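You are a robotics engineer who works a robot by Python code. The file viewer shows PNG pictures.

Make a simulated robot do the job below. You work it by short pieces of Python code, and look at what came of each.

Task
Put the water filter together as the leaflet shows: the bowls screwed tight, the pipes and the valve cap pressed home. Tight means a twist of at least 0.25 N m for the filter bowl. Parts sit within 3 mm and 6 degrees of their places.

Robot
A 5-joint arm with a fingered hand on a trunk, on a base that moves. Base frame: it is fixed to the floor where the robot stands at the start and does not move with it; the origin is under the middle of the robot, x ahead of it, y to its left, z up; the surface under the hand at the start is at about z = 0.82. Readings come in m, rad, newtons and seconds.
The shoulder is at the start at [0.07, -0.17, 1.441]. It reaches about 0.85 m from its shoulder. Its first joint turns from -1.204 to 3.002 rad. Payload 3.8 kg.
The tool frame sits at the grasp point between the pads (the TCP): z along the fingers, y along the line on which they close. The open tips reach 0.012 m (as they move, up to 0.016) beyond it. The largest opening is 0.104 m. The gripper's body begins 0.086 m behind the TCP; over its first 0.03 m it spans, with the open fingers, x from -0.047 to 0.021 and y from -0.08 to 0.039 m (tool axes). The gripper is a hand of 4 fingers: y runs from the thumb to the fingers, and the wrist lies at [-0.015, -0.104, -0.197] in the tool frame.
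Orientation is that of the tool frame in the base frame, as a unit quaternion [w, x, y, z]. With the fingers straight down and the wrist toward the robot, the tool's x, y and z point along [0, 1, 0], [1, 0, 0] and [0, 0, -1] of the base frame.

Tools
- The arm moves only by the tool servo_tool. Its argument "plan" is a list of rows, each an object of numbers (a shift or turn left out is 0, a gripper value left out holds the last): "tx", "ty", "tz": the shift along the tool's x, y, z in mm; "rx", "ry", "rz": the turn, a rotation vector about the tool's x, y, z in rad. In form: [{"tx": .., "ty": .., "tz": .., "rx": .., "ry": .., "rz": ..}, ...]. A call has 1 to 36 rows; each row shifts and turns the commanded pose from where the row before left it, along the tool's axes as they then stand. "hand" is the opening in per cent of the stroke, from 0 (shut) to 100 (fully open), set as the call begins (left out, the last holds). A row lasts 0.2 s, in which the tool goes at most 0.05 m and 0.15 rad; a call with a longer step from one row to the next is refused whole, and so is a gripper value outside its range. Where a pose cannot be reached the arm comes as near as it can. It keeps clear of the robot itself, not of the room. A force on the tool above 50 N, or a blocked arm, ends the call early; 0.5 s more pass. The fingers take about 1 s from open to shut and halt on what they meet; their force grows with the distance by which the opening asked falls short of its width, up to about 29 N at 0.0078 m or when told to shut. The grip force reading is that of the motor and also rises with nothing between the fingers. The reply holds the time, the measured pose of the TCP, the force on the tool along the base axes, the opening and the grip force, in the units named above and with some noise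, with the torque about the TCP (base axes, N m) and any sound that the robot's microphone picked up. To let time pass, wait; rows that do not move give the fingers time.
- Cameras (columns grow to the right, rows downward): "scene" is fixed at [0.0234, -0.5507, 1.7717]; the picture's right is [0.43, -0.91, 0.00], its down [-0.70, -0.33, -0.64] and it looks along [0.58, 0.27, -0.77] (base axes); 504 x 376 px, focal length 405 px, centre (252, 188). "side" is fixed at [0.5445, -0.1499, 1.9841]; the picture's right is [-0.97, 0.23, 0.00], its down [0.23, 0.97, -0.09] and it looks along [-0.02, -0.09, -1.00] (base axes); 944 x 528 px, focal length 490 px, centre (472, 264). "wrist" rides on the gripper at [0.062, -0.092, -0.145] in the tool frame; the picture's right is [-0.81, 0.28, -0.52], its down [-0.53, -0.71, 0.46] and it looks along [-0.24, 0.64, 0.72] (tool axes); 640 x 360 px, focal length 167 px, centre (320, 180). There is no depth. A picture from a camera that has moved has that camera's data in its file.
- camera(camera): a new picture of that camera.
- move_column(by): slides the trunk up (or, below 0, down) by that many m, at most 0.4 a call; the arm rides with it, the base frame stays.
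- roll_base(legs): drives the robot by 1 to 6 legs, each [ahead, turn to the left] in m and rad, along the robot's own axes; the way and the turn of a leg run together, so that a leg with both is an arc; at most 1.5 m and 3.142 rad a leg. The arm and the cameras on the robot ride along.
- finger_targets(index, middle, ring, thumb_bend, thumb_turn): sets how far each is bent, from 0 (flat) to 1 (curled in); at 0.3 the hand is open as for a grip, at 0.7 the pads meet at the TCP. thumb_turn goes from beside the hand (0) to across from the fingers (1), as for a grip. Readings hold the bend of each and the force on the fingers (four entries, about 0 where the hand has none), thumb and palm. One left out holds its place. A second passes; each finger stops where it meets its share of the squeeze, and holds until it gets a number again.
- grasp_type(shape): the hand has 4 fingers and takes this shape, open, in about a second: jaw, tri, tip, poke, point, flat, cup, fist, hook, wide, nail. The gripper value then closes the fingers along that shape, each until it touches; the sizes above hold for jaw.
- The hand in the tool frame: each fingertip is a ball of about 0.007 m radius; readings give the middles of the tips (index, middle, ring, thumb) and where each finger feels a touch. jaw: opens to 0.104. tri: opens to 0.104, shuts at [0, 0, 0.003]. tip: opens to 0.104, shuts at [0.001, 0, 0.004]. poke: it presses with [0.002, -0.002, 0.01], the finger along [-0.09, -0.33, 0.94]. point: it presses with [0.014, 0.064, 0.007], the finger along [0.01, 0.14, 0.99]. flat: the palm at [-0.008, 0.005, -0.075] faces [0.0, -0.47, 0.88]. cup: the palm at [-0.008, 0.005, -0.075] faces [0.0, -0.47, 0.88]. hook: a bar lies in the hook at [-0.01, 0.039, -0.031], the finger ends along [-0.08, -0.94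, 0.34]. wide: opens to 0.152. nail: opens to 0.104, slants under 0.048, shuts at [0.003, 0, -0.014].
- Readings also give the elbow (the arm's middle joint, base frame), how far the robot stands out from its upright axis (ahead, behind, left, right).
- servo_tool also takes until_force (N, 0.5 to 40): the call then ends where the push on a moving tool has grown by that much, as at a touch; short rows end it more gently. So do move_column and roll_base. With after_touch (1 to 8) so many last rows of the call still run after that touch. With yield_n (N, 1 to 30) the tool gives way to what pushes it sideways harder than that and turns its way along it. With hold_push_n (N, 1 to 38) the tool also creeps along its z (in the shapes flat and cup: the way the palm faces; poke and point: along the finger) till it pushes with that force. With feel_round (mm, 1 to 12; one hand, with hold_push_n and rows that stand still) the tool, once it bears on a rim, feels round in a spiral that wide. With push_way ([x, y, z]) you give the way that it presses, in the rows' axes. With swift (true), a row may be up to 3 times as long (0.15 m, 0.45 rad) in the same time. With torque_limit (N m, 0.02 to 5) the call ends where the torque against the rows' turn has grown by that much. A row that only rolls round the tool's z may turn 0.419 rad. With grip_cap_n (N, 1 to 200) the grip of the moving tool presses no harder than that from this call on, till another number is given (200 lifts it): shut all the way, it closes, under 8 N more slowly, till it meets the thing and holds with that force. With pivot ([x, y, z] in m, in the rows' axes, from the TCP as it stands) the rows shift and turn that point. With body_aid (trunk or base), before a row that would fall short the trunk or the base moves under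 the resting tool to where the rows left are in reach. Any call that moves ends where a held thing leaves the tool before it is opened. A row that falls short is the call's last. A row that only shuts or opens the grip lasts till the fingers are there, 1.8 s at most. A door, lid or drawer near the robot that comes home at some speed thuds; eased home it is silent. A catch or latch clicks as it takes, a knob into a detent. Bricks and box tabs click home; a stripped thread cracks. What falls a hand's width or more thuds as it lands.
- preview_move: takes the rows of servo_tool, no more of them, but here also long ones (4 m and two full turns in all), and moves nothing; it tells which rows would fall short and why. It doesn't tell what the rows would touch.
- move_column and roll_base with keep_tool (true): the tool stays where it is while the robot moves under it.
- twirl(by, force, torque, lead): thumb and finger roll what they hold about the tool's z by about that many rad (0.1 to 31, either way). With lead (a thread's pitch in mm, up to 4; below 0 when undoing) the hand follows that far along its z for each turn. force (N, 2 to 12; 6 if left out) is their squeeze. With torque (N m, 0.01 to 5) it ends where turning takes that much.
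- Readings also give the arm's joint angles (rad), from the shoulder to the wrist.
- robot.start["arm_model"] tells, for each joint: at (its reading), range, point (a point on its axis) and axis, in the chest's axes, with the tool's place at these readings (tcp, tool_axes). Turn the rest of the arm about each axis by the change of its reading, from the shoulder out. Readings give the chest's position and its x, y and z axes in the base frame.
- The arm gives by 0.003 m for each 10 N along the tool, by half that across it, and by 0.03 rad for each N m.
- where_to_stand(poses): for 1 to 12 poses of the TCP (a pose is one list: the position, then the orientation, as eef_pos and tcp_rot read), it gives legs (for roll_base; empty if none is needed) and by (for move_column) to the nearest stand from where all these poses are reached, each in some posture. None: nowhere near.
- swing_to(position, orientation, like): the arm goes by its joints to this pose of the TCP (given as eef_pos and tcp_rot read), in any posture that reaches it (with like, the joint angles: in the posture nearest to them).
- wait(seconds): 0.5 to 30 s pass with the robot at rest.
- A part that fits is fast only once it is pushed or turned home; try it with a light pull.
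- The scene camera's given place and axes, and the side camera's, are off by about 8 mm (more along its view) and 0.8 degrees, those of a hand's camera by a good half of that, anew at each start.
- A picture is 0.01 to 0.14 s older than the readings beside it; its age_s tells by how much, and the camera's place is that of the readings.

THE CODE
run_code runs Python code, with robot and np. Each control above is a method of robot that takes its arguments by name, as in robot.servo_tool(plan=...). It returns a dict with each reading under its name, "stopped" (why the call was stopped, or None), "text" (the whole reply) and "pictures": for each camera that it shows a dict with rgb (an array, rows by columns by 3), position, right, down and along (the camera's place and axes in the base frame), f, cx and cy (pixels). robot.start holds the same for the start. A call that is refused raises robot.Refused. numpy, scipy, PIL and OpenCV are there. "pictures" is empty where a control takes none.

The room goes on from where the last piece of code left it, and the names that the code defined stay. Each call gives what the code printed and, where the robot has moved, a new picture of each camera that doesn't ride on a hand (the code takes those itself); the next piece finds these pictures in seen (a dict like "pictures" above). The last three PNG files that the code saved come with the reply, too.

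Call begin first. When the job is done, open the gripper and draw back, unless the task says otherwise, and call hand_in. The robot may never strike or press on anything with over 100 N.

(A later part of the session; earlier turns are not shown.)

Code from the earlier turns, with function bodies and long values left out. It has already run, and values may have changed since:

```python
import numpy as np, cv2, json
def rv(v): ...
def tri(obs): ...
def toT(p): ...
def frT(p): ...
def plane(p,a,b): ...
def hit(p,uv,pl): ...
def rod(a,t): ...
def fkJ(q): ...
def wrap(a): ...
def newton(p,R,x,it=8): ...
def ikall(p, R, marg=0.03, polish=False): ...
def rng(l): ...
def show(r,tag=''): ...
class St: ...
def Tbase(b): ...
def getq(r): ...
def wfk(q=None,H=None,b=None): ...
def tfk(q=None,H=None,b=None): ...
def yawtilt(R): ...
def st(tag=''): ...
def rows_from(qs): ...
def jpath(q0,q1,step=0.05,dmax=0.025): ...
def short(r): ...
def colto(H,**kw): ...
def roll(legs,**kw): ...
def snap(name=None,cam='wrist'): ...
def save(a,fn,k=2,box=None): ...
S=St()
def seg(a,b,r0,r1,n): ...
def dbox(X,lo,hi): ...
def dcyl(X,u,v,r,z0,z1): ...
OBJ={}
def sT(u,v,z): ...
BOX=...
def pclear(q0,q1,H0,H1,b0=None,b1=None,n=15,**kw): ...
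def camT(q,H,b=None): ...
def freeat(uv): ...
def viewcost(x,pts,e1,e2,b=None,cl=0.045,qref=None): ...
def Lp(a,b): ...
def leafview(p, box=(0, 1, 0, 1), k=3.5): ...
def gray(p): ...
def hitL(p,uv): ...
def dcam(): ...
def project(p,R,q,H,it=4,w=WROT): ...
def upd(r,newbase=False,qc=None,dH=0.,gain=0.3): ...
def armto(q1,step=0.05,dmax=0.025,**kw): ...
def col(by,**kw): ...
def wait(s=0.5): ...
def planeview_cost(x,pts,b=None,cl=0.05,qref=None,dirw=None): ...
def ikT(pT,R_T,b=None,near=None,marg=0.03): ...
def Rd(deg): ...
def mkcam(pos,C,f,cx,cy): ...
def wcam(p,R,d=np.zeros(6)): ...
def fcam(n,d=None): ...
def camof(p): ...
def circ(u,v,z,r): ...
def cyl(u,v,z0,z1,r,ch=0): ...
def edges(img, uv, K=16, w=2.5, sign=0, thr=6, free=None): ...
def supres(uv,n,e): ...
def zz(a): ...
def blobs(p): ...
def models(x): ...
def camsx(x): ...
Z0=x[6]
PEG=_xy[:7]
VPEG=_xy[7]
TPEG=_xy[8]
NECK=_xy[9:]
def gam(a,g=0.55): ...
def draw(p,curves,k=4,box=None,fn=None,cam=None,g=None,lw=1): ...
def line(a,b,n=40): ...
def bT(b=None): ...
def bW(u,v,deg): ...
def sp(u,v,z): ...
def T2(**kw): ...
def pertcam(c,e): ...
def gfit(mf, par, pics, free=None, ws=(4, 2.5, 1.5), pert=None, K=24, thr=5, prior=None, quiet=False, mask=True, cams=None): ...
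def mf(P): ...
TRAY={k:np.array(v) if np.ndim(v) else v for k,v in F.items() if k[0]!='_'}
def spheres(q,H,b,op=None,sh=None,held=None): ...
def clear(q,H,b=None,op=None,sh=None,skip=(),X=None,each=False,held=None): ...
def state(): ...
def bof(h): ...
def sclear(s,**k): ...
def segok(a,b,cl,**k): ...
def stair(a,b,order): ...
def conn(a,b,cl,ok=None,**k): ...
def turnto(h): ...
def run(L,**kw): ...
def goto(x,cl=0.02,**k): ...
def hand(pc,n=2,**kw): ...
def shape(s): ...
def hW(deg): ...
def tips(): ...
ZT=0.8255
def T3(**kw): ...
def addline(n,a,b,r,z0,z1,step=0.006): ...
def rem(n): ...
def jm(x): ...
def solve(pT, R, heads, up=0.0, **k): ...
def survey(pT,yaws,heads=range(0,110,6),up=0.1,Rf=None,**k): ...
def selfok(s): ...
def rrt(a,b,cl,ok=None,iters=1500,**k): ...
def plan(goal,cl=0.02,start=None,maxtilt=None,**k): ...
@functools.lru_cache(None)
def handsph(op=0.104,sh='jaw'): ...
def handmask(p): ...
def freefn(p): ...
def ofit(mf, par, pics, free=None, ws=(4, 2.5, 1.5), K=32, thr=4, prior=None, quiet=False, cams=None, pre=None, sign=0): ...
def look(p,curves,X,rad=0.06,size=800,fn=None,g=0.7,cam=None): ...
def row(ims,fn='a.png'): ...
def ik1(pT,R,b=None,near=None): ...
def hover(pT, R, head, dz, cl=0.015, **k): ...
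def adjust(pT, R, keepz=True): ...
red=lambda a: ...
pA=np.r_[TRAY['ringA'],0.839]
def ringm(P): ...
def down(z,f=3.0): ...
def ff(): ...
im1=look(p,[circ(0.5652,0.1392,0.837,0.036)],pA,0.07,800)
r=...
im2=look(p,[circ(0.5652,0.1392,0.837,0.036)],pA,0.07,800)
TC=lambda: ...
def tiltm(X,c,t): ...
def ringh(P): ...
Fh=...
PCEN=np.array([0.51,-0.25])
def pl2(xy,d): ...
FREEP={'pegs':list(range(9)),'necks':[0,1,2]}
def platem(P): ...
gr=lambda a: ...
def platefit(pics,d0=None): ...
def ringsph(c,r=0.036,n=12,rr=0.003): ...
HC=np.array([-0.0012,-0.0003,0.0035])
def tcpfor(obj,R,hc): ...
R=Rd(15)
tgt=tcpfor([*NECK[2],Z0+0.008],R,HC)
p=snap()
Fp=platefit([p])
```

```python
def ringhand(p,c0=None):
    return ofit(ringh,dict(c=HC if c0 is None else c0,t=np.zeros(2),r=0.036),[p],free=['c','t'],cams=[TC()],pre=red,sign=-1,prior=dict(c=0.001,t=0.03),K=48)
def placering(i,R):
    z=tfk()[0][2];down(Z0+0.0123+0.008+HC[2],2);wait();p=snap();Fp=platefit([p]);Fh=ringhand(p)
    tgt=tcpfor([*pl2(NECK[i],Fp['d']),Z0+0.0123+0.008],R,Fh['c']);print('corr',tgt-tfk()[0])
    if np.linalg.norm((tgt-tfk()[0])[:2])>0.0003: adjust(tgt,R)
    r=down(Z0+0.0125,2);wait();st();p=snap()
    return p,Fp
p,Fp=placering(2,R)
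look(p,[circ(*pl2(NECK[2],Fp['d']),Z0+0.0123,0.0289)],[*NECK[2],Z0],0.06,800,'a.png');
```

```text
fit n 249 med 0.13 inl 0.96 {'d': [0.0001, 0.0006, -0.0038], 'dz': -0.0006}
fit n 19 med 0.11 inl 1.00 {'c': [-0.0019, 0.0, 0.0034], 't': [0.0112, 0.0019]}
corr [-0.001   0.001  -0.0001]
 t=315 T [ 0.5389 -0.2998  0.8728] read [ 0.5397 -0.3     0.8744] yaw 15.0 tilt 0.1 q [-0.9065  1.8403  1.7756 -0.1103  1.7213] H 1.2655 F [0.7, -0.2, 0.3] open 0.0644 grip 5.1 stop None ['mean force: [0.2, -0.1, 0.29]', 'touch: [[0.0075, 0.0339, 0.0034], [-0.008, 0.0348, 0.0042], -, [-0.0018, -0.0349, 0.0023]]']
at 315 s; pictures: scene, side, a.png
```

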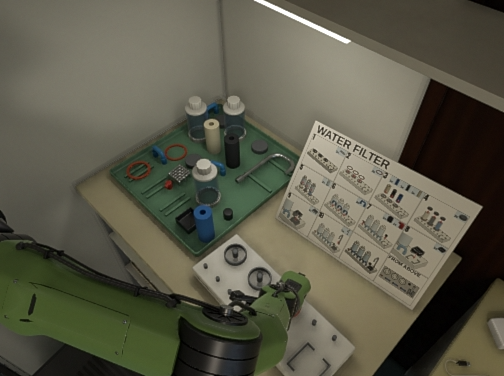

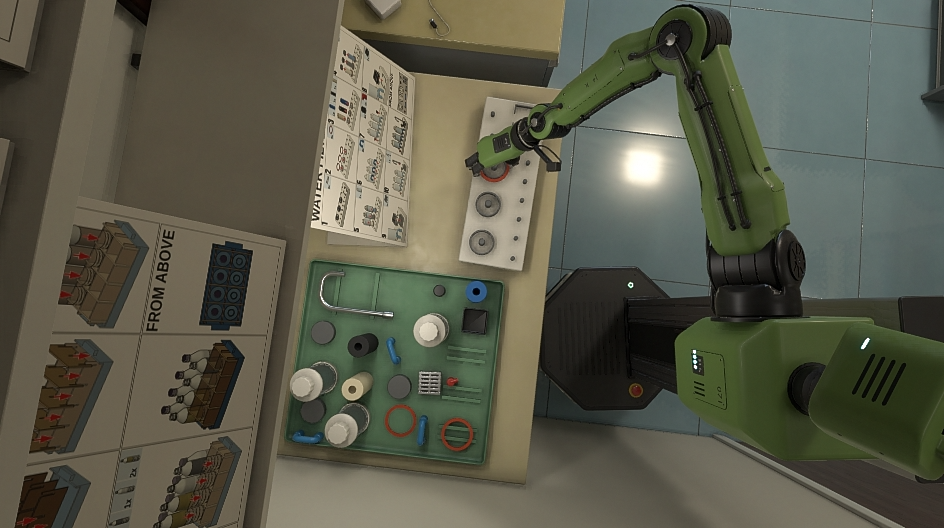

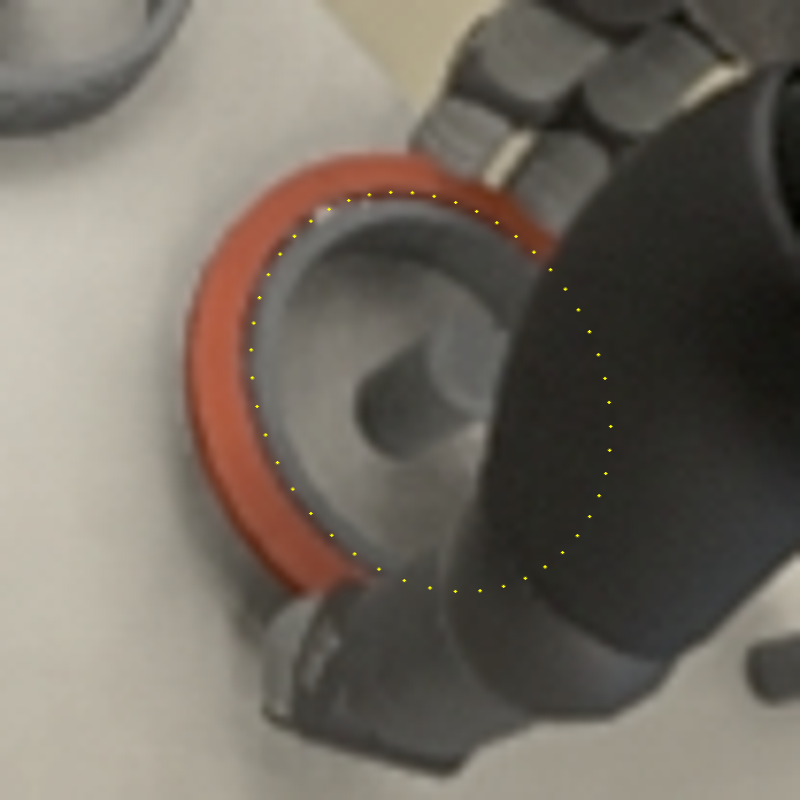

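```python
r=down(Z0+0.008,2);st();print(r['text'][-200:]);wait();st()
p1=snap()
col(0.0008);hand(80,4);S.held=None;wait();p2=snap();col(0.04);wait();st();p=snap()
Fp=platefit([p]);Fa=ofit(ringm,dict(c=NECK[2],z=Z0+0.004,h=0.004,r=0.036),[p],free=['c','z'],pre=red,sign=-1);print(Fa['c']-pl2(NECK[2],Fp['d']))
row([look(q,[circ(*NECK[2],Z0,0.036)],[*NECK[2],Z0],0.06,600) for q in (p1,p2,p)])
```

```text
t=316 T [ 0.5391 -0.3003  0.8713] read [ 0.5389 -0.3006  0.8721] yaw 14.9 tilt 0.1 q [-0.9072  1.8415  1.7739 -0.1097  1.724 ] H 1.2640 F [-0.5, -0.3, 1.2] open 0.0639 grip 5.4 stop the force on the tool changed by as much as was asked; the commanded pose is now the measured one ['touch: [[0.0075, 0.0341, 0.004], [-0.0083, 0.0366, 0.0057], -, [-0.001, -0.0368, 0.0033]]', 'stopped: the force on the tool changed by as much as was asked; the commanded pose is now the measured one']
5]
chest axes: [[0.9779, -0.2092, -0.0001], [0.2092, 0.9779, 0.0003], [0.0001, -0.0003, 1.0]]
stopped: the force on the tool changed by as much as was asked; the commanded pose is now the measured one
 t=317 T [ 0.5391 -0.3003  0.8713] read [ 0.5387 -0.3005  0.8722] yaw 14.9 tilt 0.1 q [-0.9072  1.8415  1.7739 -0.1097  1.724 ] H 1.2640 F [-0.4, 0.1, 1.1] open 0.0639 grip 5.3 stop None ['mean force: [-0.05, 0.14, 1.01]', 'touch: [[0.0063, 0.0338, 0.0035], [-0.0085, 0.0361, 0.0053], -, [-0.001, -0.0366, 0.0029]]']
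 t=321 T [ 0.5393 -0.3002  0.9122] read [ 0.5397 -0.2987  0.9145] yaw 14.9 tilt 0.1 q [-0.9073  1.8421  1.7736 -0.1091  1.7246] H 1.3048 F [0.1, -0.3, 0.7] open 0.0809 grip 0.0 stop None ['mean force: [-0.08, -0.31, -0.01]']
fit n 227 med 0.10 inl 0.95 {'d': [-0.0004, 0.0002, 0.0005], 'dz': -0.001}
fit n 22 med 0.16 inl 1.00 {'c': [0.5406, -0.3022], 'z': 0.8634}
[ 0.002  -0.0004]
at 321 s; pictures: scene, side, a.png
```

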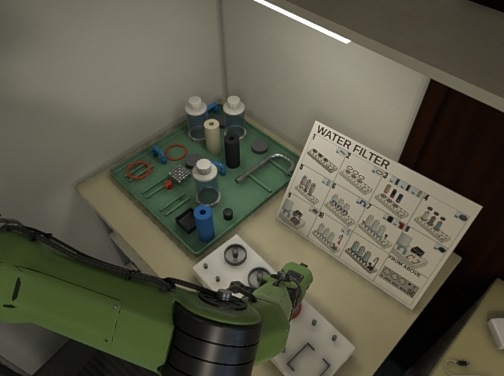

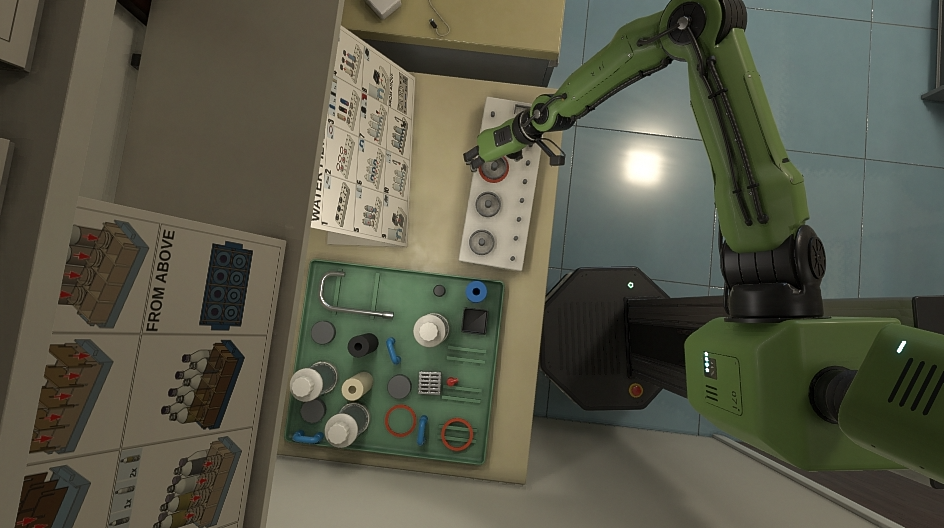

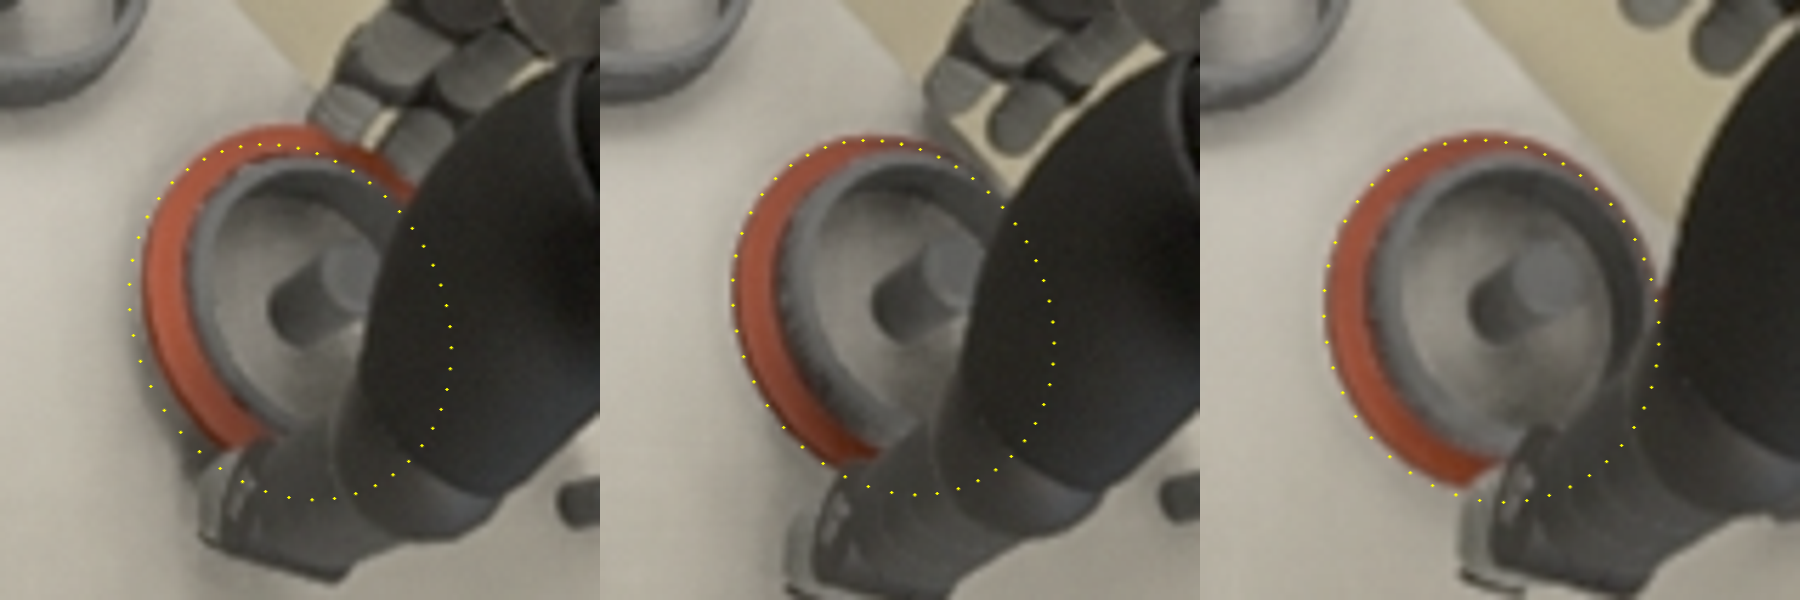

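```python
OBJ['oring2']=[*NECK[2],0.037,0.85,Z0+0.004];FREEP['necks']=[0,1]
hand(78)
pB=np.r_[TRAY['ringB'],0.839];R=Rd(54)
ok=hover(pB,R,68,0.04,cl=0.012);wait();st();print(bT(),sclear(state(),each=True))
p=snap('rB')
Fa=ofit(ringm,dict(c=TRAY['ringB'],z=0.837,h=0.004,r=0.036),[p],free=['c'],pre=red,sign=-1)
def boxl(lo,hi):
    z=hi[2];c=[(lo[0],lo[1],z),(hi[0],lo[1],z),(hi[0],hi[1],z),(lo[0],hi[1],z)];return np.concatenate([line(c[i],c[(i+1)%4],30) for i in range(4)])
def tippos(pT,R,op):
    hs=handsph(op,S.sh);hs=hs[hs[:,2]>0.002];return [circ(*(pT+R@h[:3]),0.007) for h in hs]
look(p,ringm(Fa)+[boxl(*BOX['rail2']),boxl(*BOX['rail3']),line([0.5,0.366,0.838],[0.7,0.366,0.838])]+[np.concatenate(tippos(pB,R,0.08))],pB,0.08,1200,'a.png');
```

```text
t=334 T [0.5703 0.3179 0.8789] read [0.5699 0.3171 0.8781] yaw 54.1 tilt 0.1 q [-1.0007  1.9565  2.1072 -0.6957  2.1581] H 1.2741 F [-0.2, -0.5, -0.4] open 0.0792 grip 0.1 stop None ['mean force: [-0.06, 0.01, 0.06]']
[ 0.065   0.0891 68.1863] {'rimL': 0.0302, 'pipe2:4': 0.0312, 'ringB': 0.0315, 'pipe2:3': 0.0352, 'rail3': 0.0368}
fit n 23 med 0.12 inl 0.91 {'c': [0.5705, 0.32]}
at 334 s; pictures: scene, side, a.png
```

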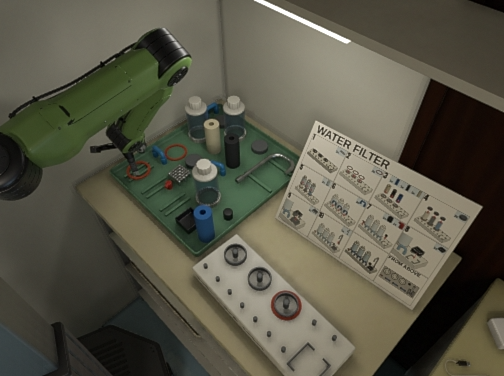

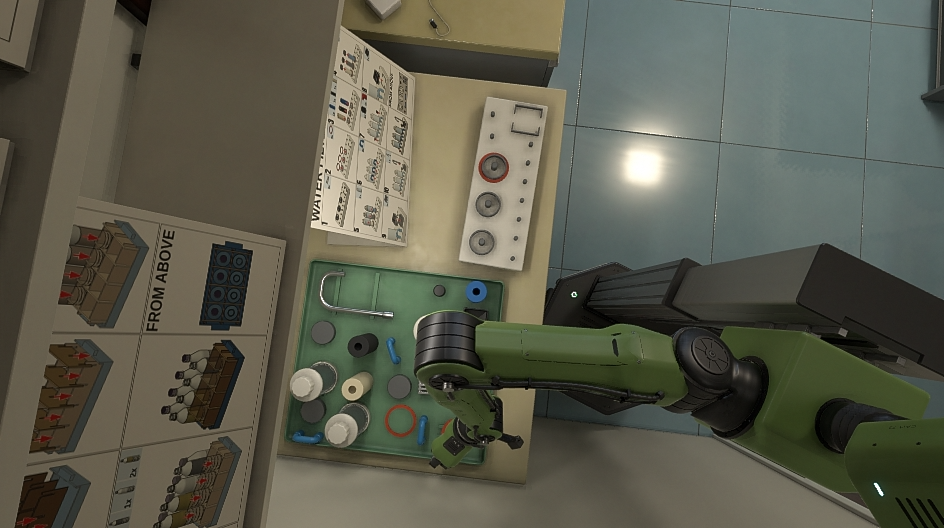

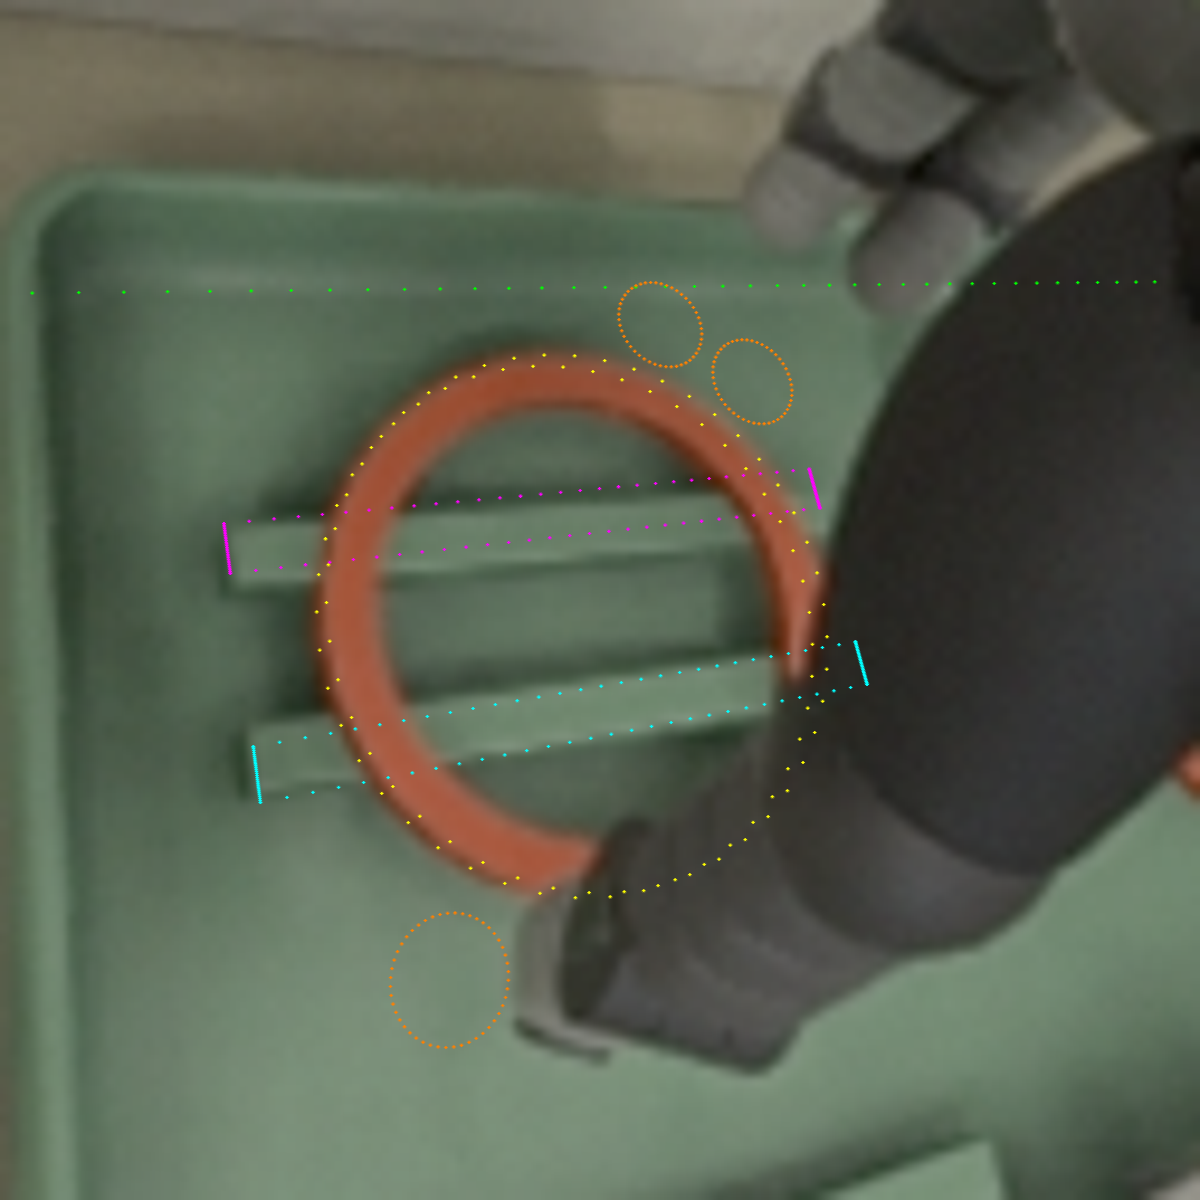

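```python
BOX['rimL']=([0.5,0.373,0.8],[0.965,0.386,0.84])
tg=tcpfor([*Fa['c'],0.879-0.0035],R,HC);adjust(tg,R)
r=down(0.839);st()
assert not r['stopped']
hand(0,3,grip_cap_n=5);wait(0.8);st();col(0.03);col(0.04);wait();print(S.r.get('touch'))
assert S.r['opening']>0.06
rem('ringB');S.held=ringsph(HC);S.op=0.07
Fh=ringhand(snap())
R=Rd(20);tgt=tcpfor([*NECK[1],Z0+0.008],R,HC)
ok=hover(tgt,R,14,0.04,cl=0.012,maxtilt=25);wait();st()
assert ok
p,Fp=placering(1,R)
look(p,[circ(*pl2(NECK[1],Fp['d']),Z0+0.0123,0.0289)],[*NECK[1],Z0],0.06,700,'a.png');
```

```text
t=338 T [0.5696 0.3207 0.839 ] read [0.5694 0.3212 0.8392] yaw 54.0 tilt 0.1 q [-1.0036  1.9746  2.1093 -0.7012  2.1782] H 1.2326 F [0.0, 0.4, 0.2] open 0.0792 grip 0.0 stop None 
 t=341 T [0.5696 0.3207 0.839 ] read [0.5693 0.3213 0.8393] yaw 54.0 tilt 0.1 q [-1.0036  1.9746  2.1093 -0.7012  2.1782] H 1.2326 F [1.0, 0.6, 0.3] open 0.0679 grip 5.2 stop None ['mean force: [-0.14, 0.34, 0.9]', 'touch: [[0.0063, 0.0352, 0.0045], [-0.0082, 0.0359, 0.0041], -, [0.0, -0.0349, 0.0033]]']
[[0.0067, 0.0344, 0.0041], [-0.0076, 0.0359, 0.0038], None, [-0.0003, -0.0352, 0.003]]
fit n 20 med 0.11 inl 0.95 {'c': [-0.0012, -0.0005, 0.0038], 't': [0.007, -0.0092]}
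 t=354 T [ 0.5449 -0.211   0.9119] read [ 0.5444 -0.2115  0.9116] yaw 19.9 tilt 0.1 q [-0.9163  1.7462  1.9352 -0.3002  1.6611] H 1.3227 F [0.1, -0.5, -0.6] open 0.0674 grip 5.2 stop None ['mean force: [-0.06, 0.17, -0.11]', 'touch: [[0.0067, 0.0349, 0.0034], [-0.0084, 0.0357, 0.0041], -, [-0.0011, -0.0354, 0.0032]]']
fit n 183 med 0.12 inl 0.98 {'d': [-0.0, 0.0011, 0.0018], 'dz': -0.0004}
fit n 20 med 0.11 inl 0.90 {'c': [-0.0018, -0.0006, 0.0039], 't': [0.0172, 0.0383]}
corr [0.0004 0.0016 0.0004]
 t=360 T [ 0.5451 -0.209   0.8761] read [ 0.5446 -0.2094  0.8763] yaw 20.1 tilt 0.3 q [-0.9174  1.7542  1.9345 -0.2928  1.669 ] H 1.2860 F [-0.3, -0.7, 0.1] open 0.0674 grip 4.3 stop None ['mean force: [-0.29, -0.3, -0.23]', 'touch: [[0.0061, 0.0354, 0.0044], [-0.0089, 0.0354, 0.0037], -, [-0.0014, -0.0349, 0.0031]]']
at 360 s; pictures: scene, side, a.png
```

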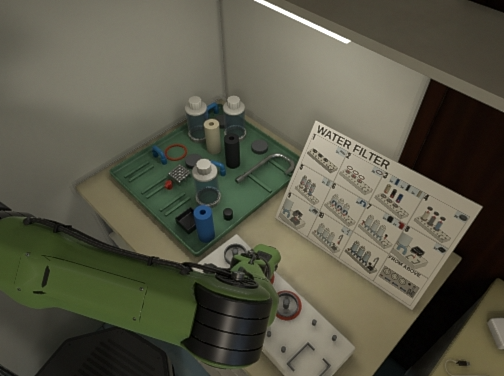

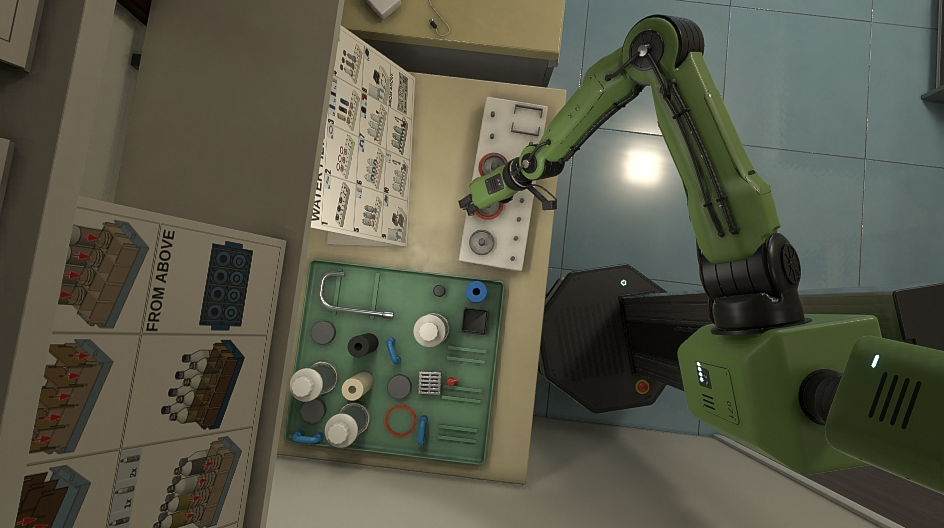

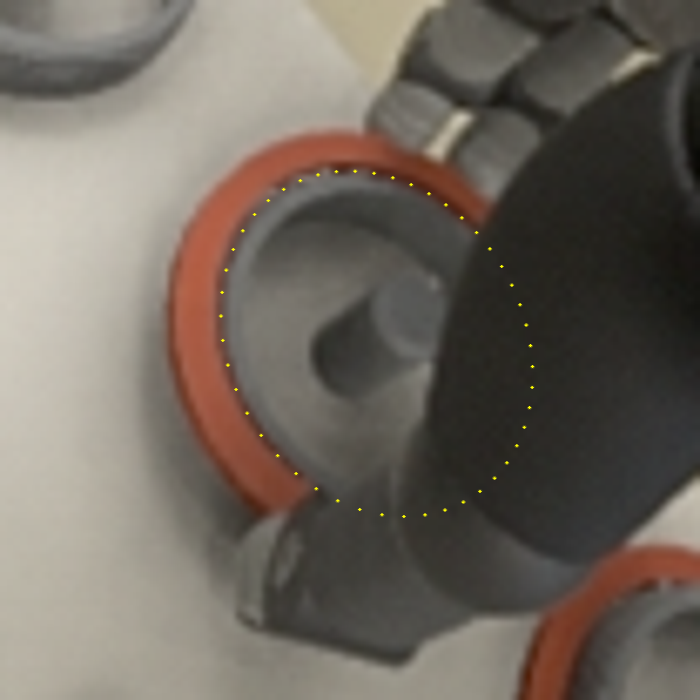

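```python
r=down(Z0+0.0118,3);st();wait();st()
p1=snap()
if tfk()[0][2]<Z0+0.0135:
    hand(80,4);S.held=None;wait();col(0.04);wait();st()
p=snap()
Fp=platefit([p]);Fa=ofit(ringm,dict(c=NECK[1],z=Z0+0.004,h=0.004,r=0.036),[p],free=['c','z'],pre=red,sign=-1);print(Fa['c']-pl2(NECK[1],Fp['d']))
row([look(q,[circ(*NECK[1],Z0,0.036)],[*NECK[1],Z0],0.06,600) for q in (p1,p)])
```

```text
t=361 T [ 0.5452 -0.209   0.8723] read [ 0.5458 -0.2093  0.8723] yaw 20.1 tilt 0.3 q [-0.9174  1.7545  1.9345 -0.293   1.6694] H 1.2822 F [-1.0, -0.6, -0.8] open 0.0673 grip 5.1 stop None ['touch: [[0.006, 0.0355, 0.0041], [-0.0089, 0.0366, 0.0047], -, [-0.0009, -0.0351, 0.0025]]']
 t=361 T [ 0.5452 -0.209   0.8723] read [ 0.5457 -0.2095  0.8723] yaw 20.1 tilt 0.3 q [-0.9174  1.7545  1.9345 -0.293   1.6694] H 1.2822 F [-0.3, -1.4, 0.6] open 0.0673 grip 5.0 stop None ['mean force: [-0.82, -0.49, 0.29]', 'touch: [[0.006, 0.0351, 0.0036], [-0.009, 0.036, 0.0053], -, [-0.0004, -0.0343, 0.0024]]']
 t=365 T [ 0.5453 -0.209   0.9123] read [ 0.5461 -0.2092  0.9125] yaw 20.1 tilt 0.3 q [-0.9175  1.7545  1.9343 -0.2927  1.6695] H 1.3222 F [0.7, -0.2, -0.5] open 0.0843 grip 0.0 stop None ['mean force: [-0.04, -0.17, 0.22]']
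fit n 184 med 0.08 inl 0.94 {'d': [-0.0007, 0.0011, 0.0005], 'dz': -0.0002}
fit n 17 med 0.11 inl 1.00 {'c': [0.5457, -0.2124], 'z': 0.8651}
[ 0.0008 -0.0011]
at 365 s; pictures: scene, side, a.png
```

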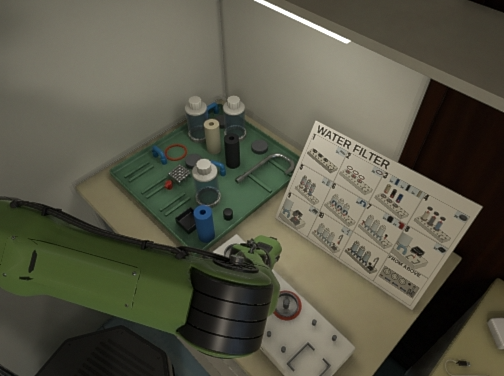

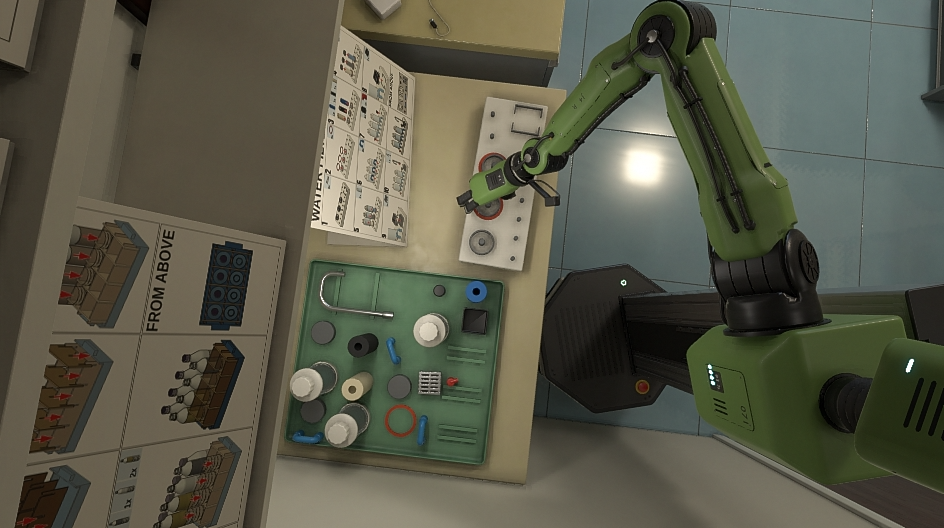

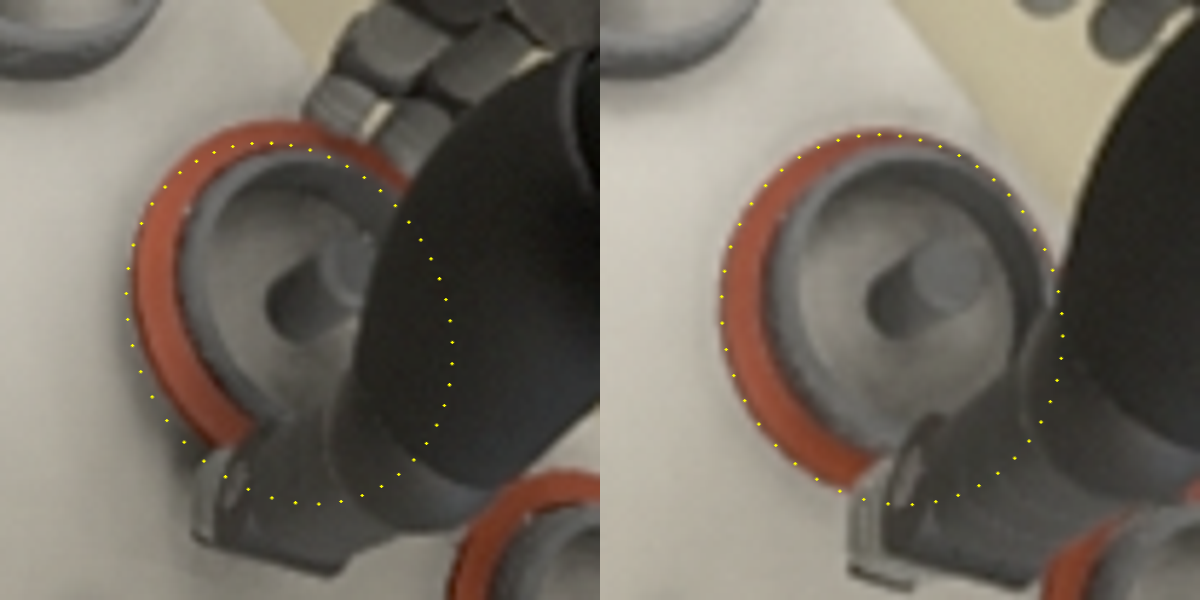

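```python
OBJ['oring1']=[*NECK[1],0.037,0.85,Z0+0.004];FREEP['necks']=[0]
hand(80)
pC=np.r_[TRAY['ringC'],0.837];R=Rd(52)
ok=hover(pC,R,66,0.045,cl=0.01);wait();st();print(bT(),sclear(state(),each=True))
assert ok
p=snap('rC')
Fa=ofit(ringm,dict(c=TRAY['ringC'],z=ZT+0.004,h=0.004,r=0.0357),[p],free=['c'],pre=red,sign=-1)
im=look(p,ringm(Fa)+[np.concatenate(tippos(pC,R,0.083))],pC,0.08,800)
HC=np.array([-0.0008,-0.0003,0.0035])
tg=tcpfor([*Fa['c'],0.88-0.0035],R,HC);adjust(tg,R)
r=down(0.84,3);st()
r=down(0.833,2.5);st();wait();st()
row([im,look(snap(),ringm(Fa),pC,0.06,800)])
```

```text
t=377 T [0.7028 0.3022 0.8822] read [0.7019 0.3023 0.8825] yaw 52.0 tilt 0.0 q [-0.9996  1.9283  1.6605 -0.2557  2.1423] H 1.2788 F [0.4, -0.5, 0.3] open 0.0843 grip 0.1 stop None ['mean force: [0.19, 0.05, -0.25]']
[ 0.0648  0.0888 66.9424] {'bowlC': 0.0157, 'pipe2:0': 0.0241, 'grid': 0.0303, 'bowlCk': 0.0309, 'pipe2:1': 0.0328}
fit n 22 med 0.08 inl 0.91 {'c': [0.702, 0.3016]}
 t=381 T [0.7016 0.3025 0.84  ] read [0.7013 0.3021 0.8397] yaw 52.1 tilt 0.0 q [-1.0006  1.9298  1.6648 -0.2604  2.1431] H 1.2369 F [-0.2, -1.0, -0.7] open 0.0843 grip 0.0 stop None 
 t=382 T [0.7019 0.3035 0.8387] read [0.7021 0.3034 0.8385] yaw 52.2 tilt 0.1 q [-1.0005  1.9329  1.6641 -0.2597  2.1443] H 1.2350 F [-0.4, -0.3, -0.3] open 0.0843 grip 0.0 stop the force on the tool changed by as much as was asked; the commanded pose is now the measured one ['stopped: the force on the tool changed by as much as was asked; the commanded pose is now the measured one']
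 t=383 T [0.7019 0.3035 0.8387] read [0.7021 0.3034 0.8386] yaw 52.2 tilt 0.1 q [-1.0005  1.9329  1.6641 -0.2597  2.1443] H 1.2350 F [0.1, 0.2, 0.5] open 0.0843 grip 0.0 stop None ['mean force: [-0.2, 0.39, -0.24]']
at 383 s; pictures: scene, side, a.png
```

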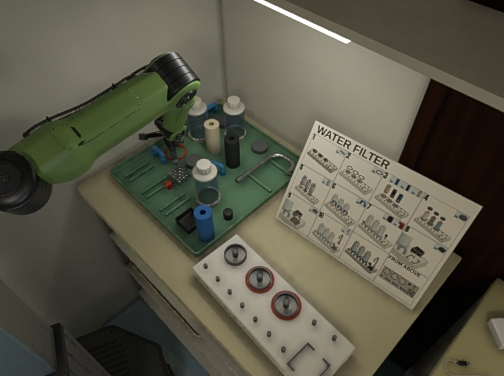

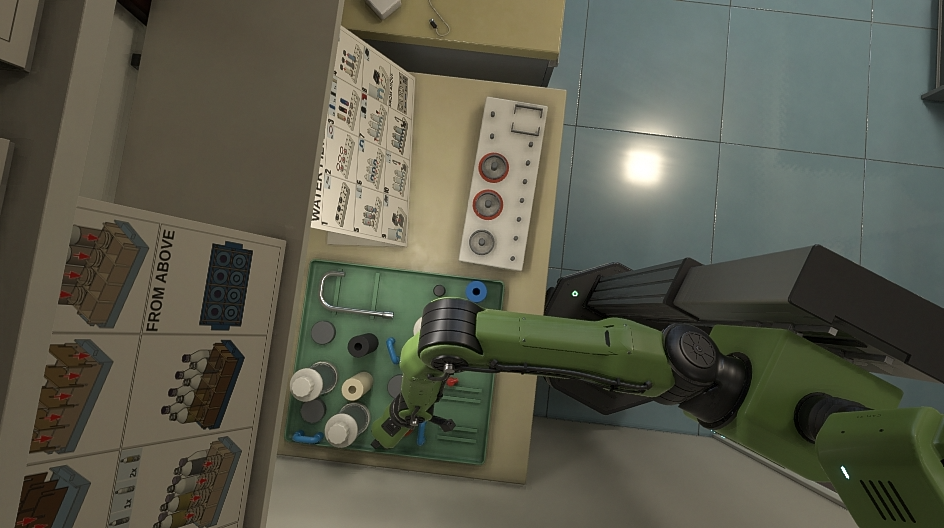

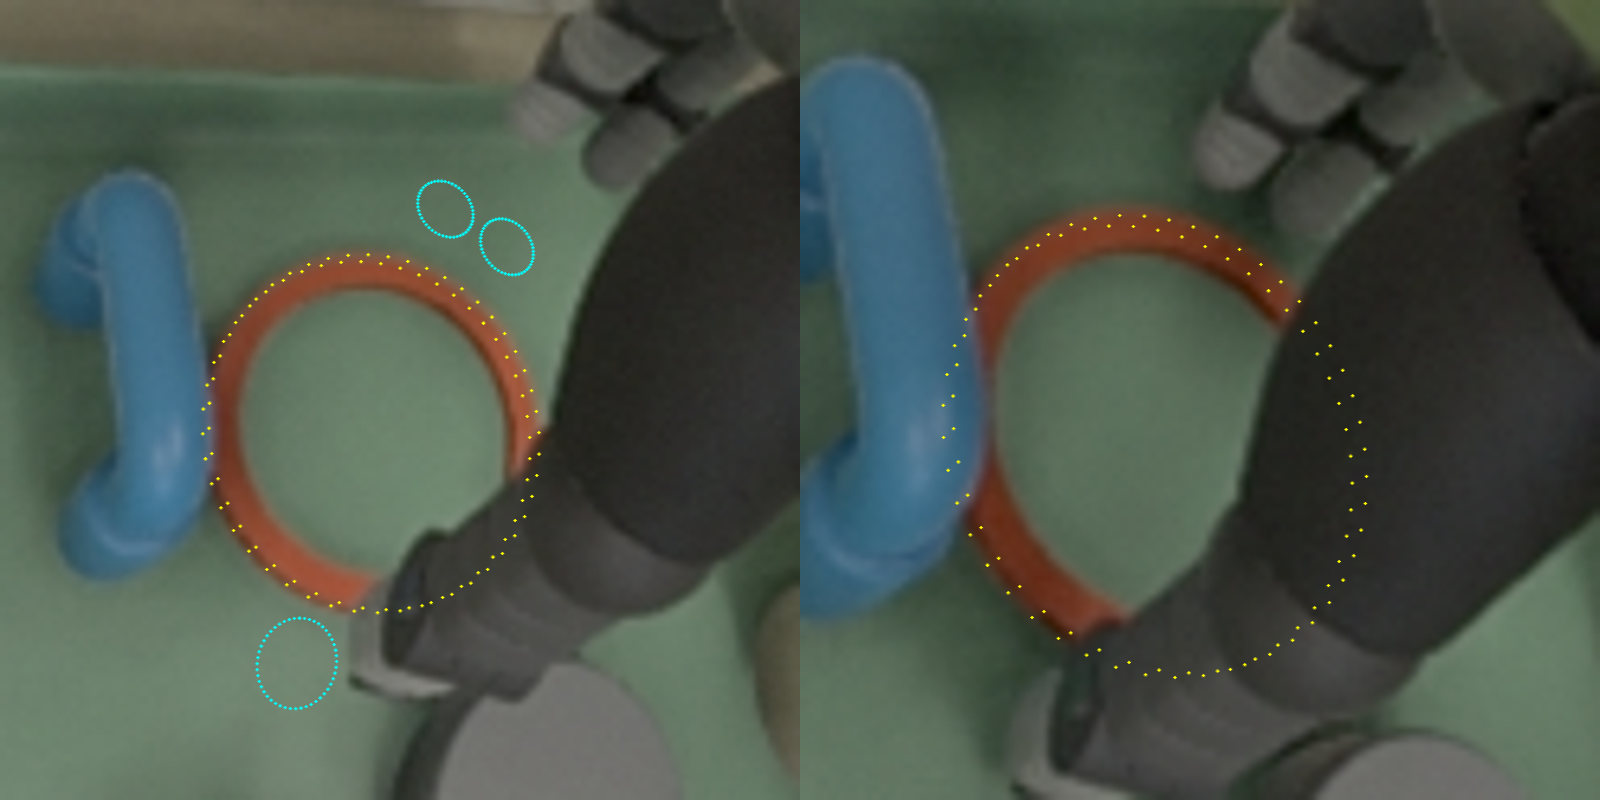

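```python
def mF(s=0.5):
    r=wait(s);return toT(r['mean force'])
def creep(f=2.0,step=0.0007,zmin=None,n=20,verbose=True):
    for i in range(n):
        F_=mF()
        if verbose: print('  z %.4f read %.4f F'%(tfk()[0][2],S.r['eef_pos'][2]),F_.round(1))
        if F_[2]>=f or (zmin is not None and tfk()[0][2]<=zmin+0.0002): return F_
        col(-step if zmin is None else max(-step,zmin-tfk()[0][2]))
    return F_
creep(2.0,0.0008,0.833)
print(ff())
hand(0,3,grip_cap_n=5);wait(1);st();print(ff())
look(snap(),ringm(Fa),pC,0.06,800,'a.png');
```

```text
z 0.8387 read 0.8386 F [-0.3 -0.1  0.2]
  z 0.8380 read 0.8381 F [0.  0.2 1.8]
  z 0.8372 read 0.8365 F [0.8 0.8 2.6]
tips [[9.2, 48.4, 4.0], [-8.8, 49.0, 3.8], [-24.6, -6.8, -55.1], [0.2, -49.8, 2.4]] forces [0.1, 2.3, 0.0, 0.0, 0.1, 0.0]
 t=388 T [0.7019 0.3036 0.8372] read [0.7018 0.3038 0.8367] yaw 52.2 tilt 0.1 q [-0.9998  1.9321  1.6644 -0.2602  2.1433] H 1.2334 F [0.2, -1.5, 5.4] open 0.063 grip 4.9 stop None ['mean force: [-0.01, -0.78, 5.17]', 'touch: [[0.0089, 0.0351, 0.008], [-0.0097, 0.0368, 0.0097], -, [0.0, -0.0359, 0.0076]]']
tips [[8.8, 38.6, 3.3], [-8.6, 39.4, 3.9], [-25.3, -6.1, -64.0], [-0.4, -38.4, 3.1]] forces [1.9, 3.0, 0.1, 0.0, 4.3, 0.0]
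at 388 s; pictures: scene, side, a.png
```

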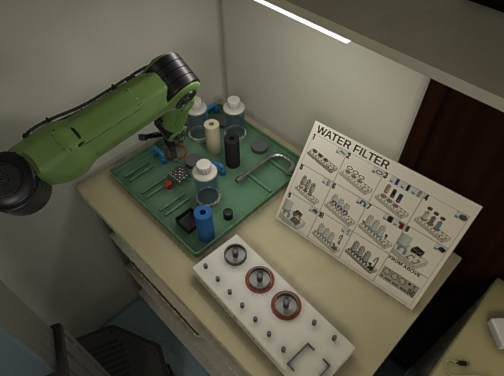

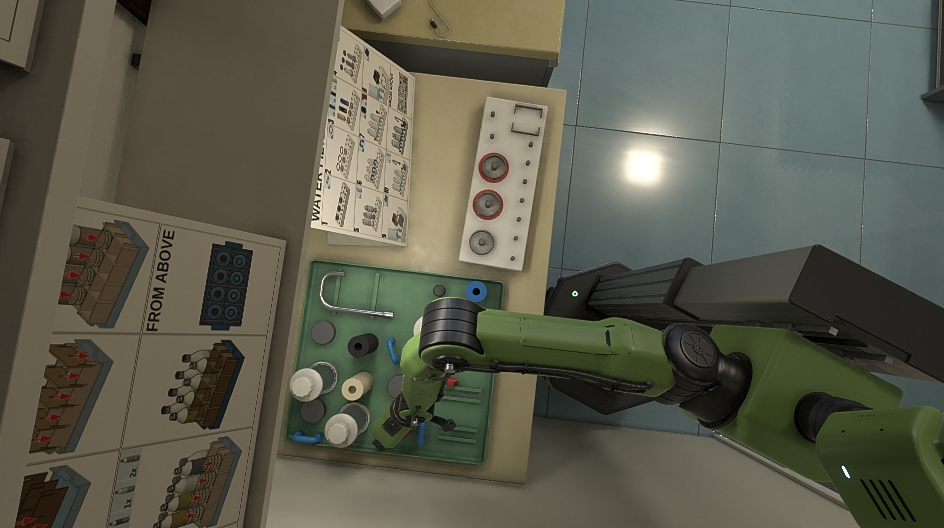

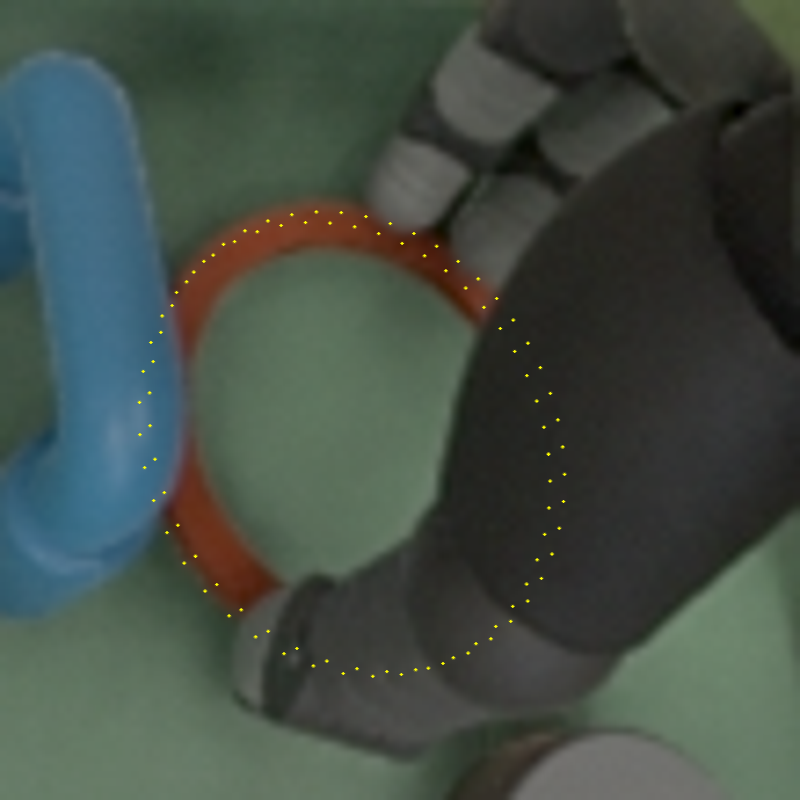

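```python
for d in (0.002,0.003,0.005):
    col(d);wait();st()
p=snap();Fh=ringhand(p,np.array([0,0,0.009]))
look(p,ringh(Fh),[0,0,0],0.06,800,'a.png',cam=TC());
```

```text
t=389 T [0.7018 0.3035 0.8392] read [0.701  0.3034 0.8387] yaw 52.2 tilt 0.1 q [-1.      1.9323  1.6644 -0.26    2.1435] H 1.2354 F [-0.2, -0.2, 4.6] open 0.0604 grip 5.5 stop None ['mean force: [0.43, -0.22, 2.71]', 'touch: [[0.009, 0.0338, 0.0092], [-0.0077, 0.0351, 0.0089], -, [-0.0001, -0.0361, 0.0088]]']
 t=390 T [0.7018 0.3034 0.8421] read [0.702  0.3036 0.8405] yaw 52.2 tilt 0.1 q [-1.0003  1.9324  1.6643 -0.26    2.1438] H 1.2384 F [0.6, 1.2, -0.5] open 0.0525 grip 5.0 stop None ['mean force: [-0.1, -0.01, 0.08]', 'touch: [[0.0089, 0.0334, 0.011], [-0.0061, 0.0348, 0.0102], -, [-0.0054, -0.0348, 0.012]]']
 t=391 T [0.7017 0.3034 0.8471] read [0.7018 0.3041 0.8461] yaw 52.1 tilt 0.1 q [-1.0004  1.9325  1.6642 -0.2598  2.144 ] H 1.2434 F [-0.3, 0.0, 0.1] open 0.0522 grip 4.2 stop None ['mean force: [-0.02, 0.28, 0.04]', 'touch: [[0.0083, 0.0329, 0.0106], [-0.0053, 0.0352, 0.0109], -, [-0.0051, -0.0353, 0.0111]]']
fit n 20 med 0.10 inl 0.80 {'c': [-0.0003, -0.0029, 0.0093], 't': [0.0483, -0.0004]}
at 391 s; pictures: scene, side, a.png
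```

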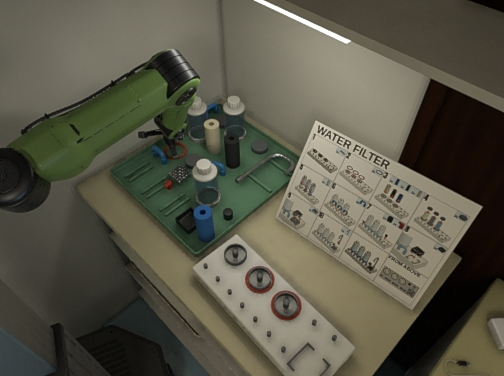

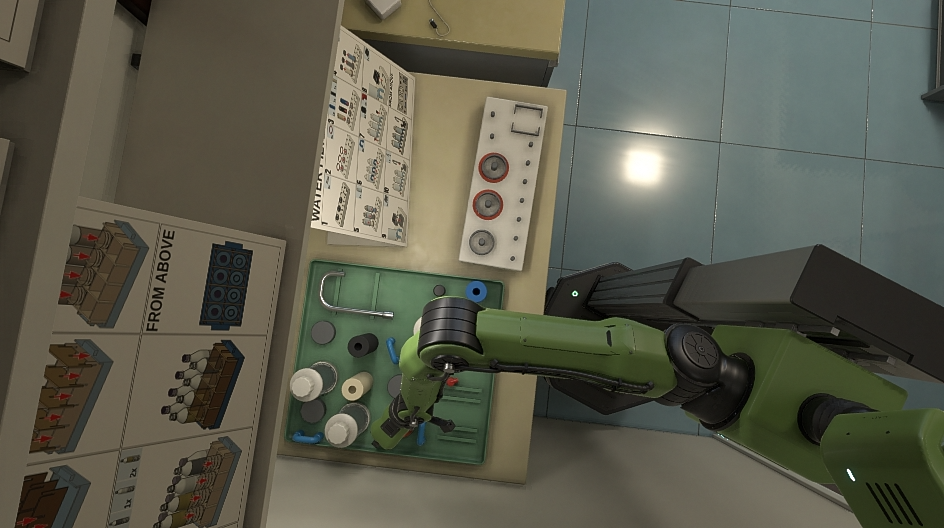

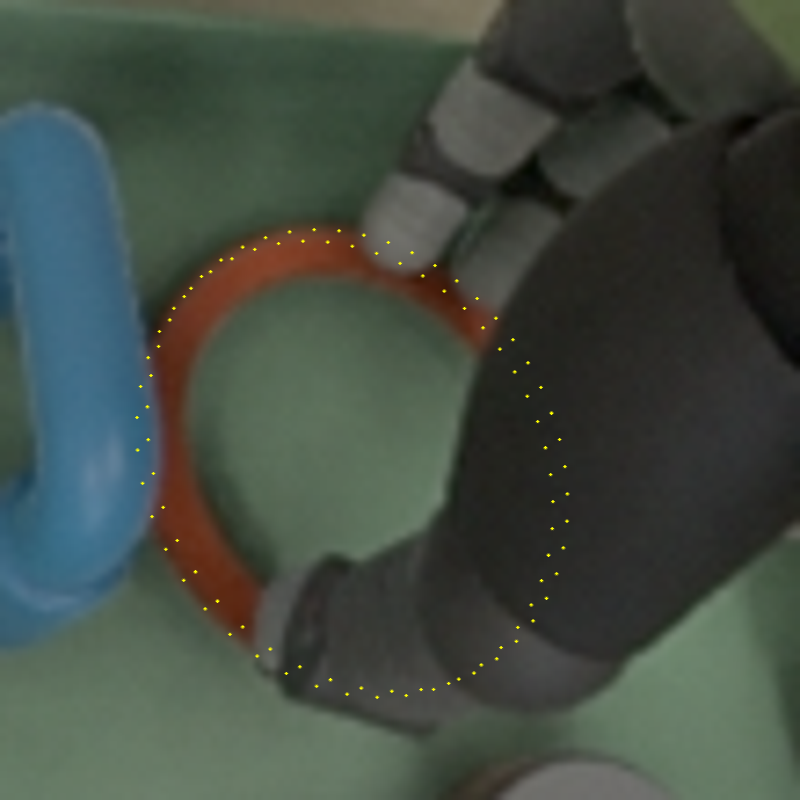

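```python
wait(3);st()
col(0.02);wait();col(0.022);wait();st()
rem('ringC');HCc=np.array([-0.0005,-0.001,0.012]);S.held=ringsph(HCc);S.op=0.055
assert 0.048<S.r['opening']<0.056 and S.r['gripper_force']>3
R=Rd(54);tg=tcpfor([0.5705,0.3195,0.8355],R,HCc)
x=ik1(tg+[0,0,0.042],R);print(x,S.q,S.H,pclear(S.q,x,S.H,S.H),tfk(x[:5],S.H)[0],[round(tfk(S.q*(1-t)+x[:5]*t,S.H)[0][2],4) for t in np.linspace(0,1,6)])
```

```text
t=394 T [0.7017 0.3034 0.8471] read [0.7018 0.3041 0.846 ] yaw 52.1 tilt 0.1 q [-1.0004  1.9325  1.6642 -0.2598  2.144 ] H 1.2434 F [-0.3, -0.8, 0.8] open 0.0522 grip 5.3 stop None ['mean force: [-0.02, -0.14, 0.03]', 'touch: [[0.0095, 0.0327, 0.0116], [-0.0067, 0.0355, 0.0106], -, [-0.005, -0.0352, 0.0107]]']
 t=397 T [0.7018 0.3033 0.8891] read [0.7021 0.3015 0.8888] yaw 52.2 tilt 0.1 q [-0.9999  1.9316  1.6644 -0.26    2.143 ] H 1.2854 F [-0.7, -0.3, 0.6] open 0.0522 grip 5.5 stop None ['mean force: [-0.41, 0.03, 0.09]', 'touch: [[0.0092, 0.0326, 0.0111], [-0.0063, 0.0348, 0.0105], -, [-0.0046, -0.0358, 0.0106]]']
[-1.0041  2.027   2.1107 -0.6904  2.2131  1.2776] [-0.9999  1.9316  1.6644 -0.26    2.143 ] 1.2854 (0.0047, 'pipe2:0') [0.5707 0.3206 0.8973] [np.float64(0.8891), np.float64(0.8878), np.float64(0.8879), np.float64(0.8896), np.float64(0.8927), np.float64(0.8973)]
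at 397 s; pictures: scene, side
```

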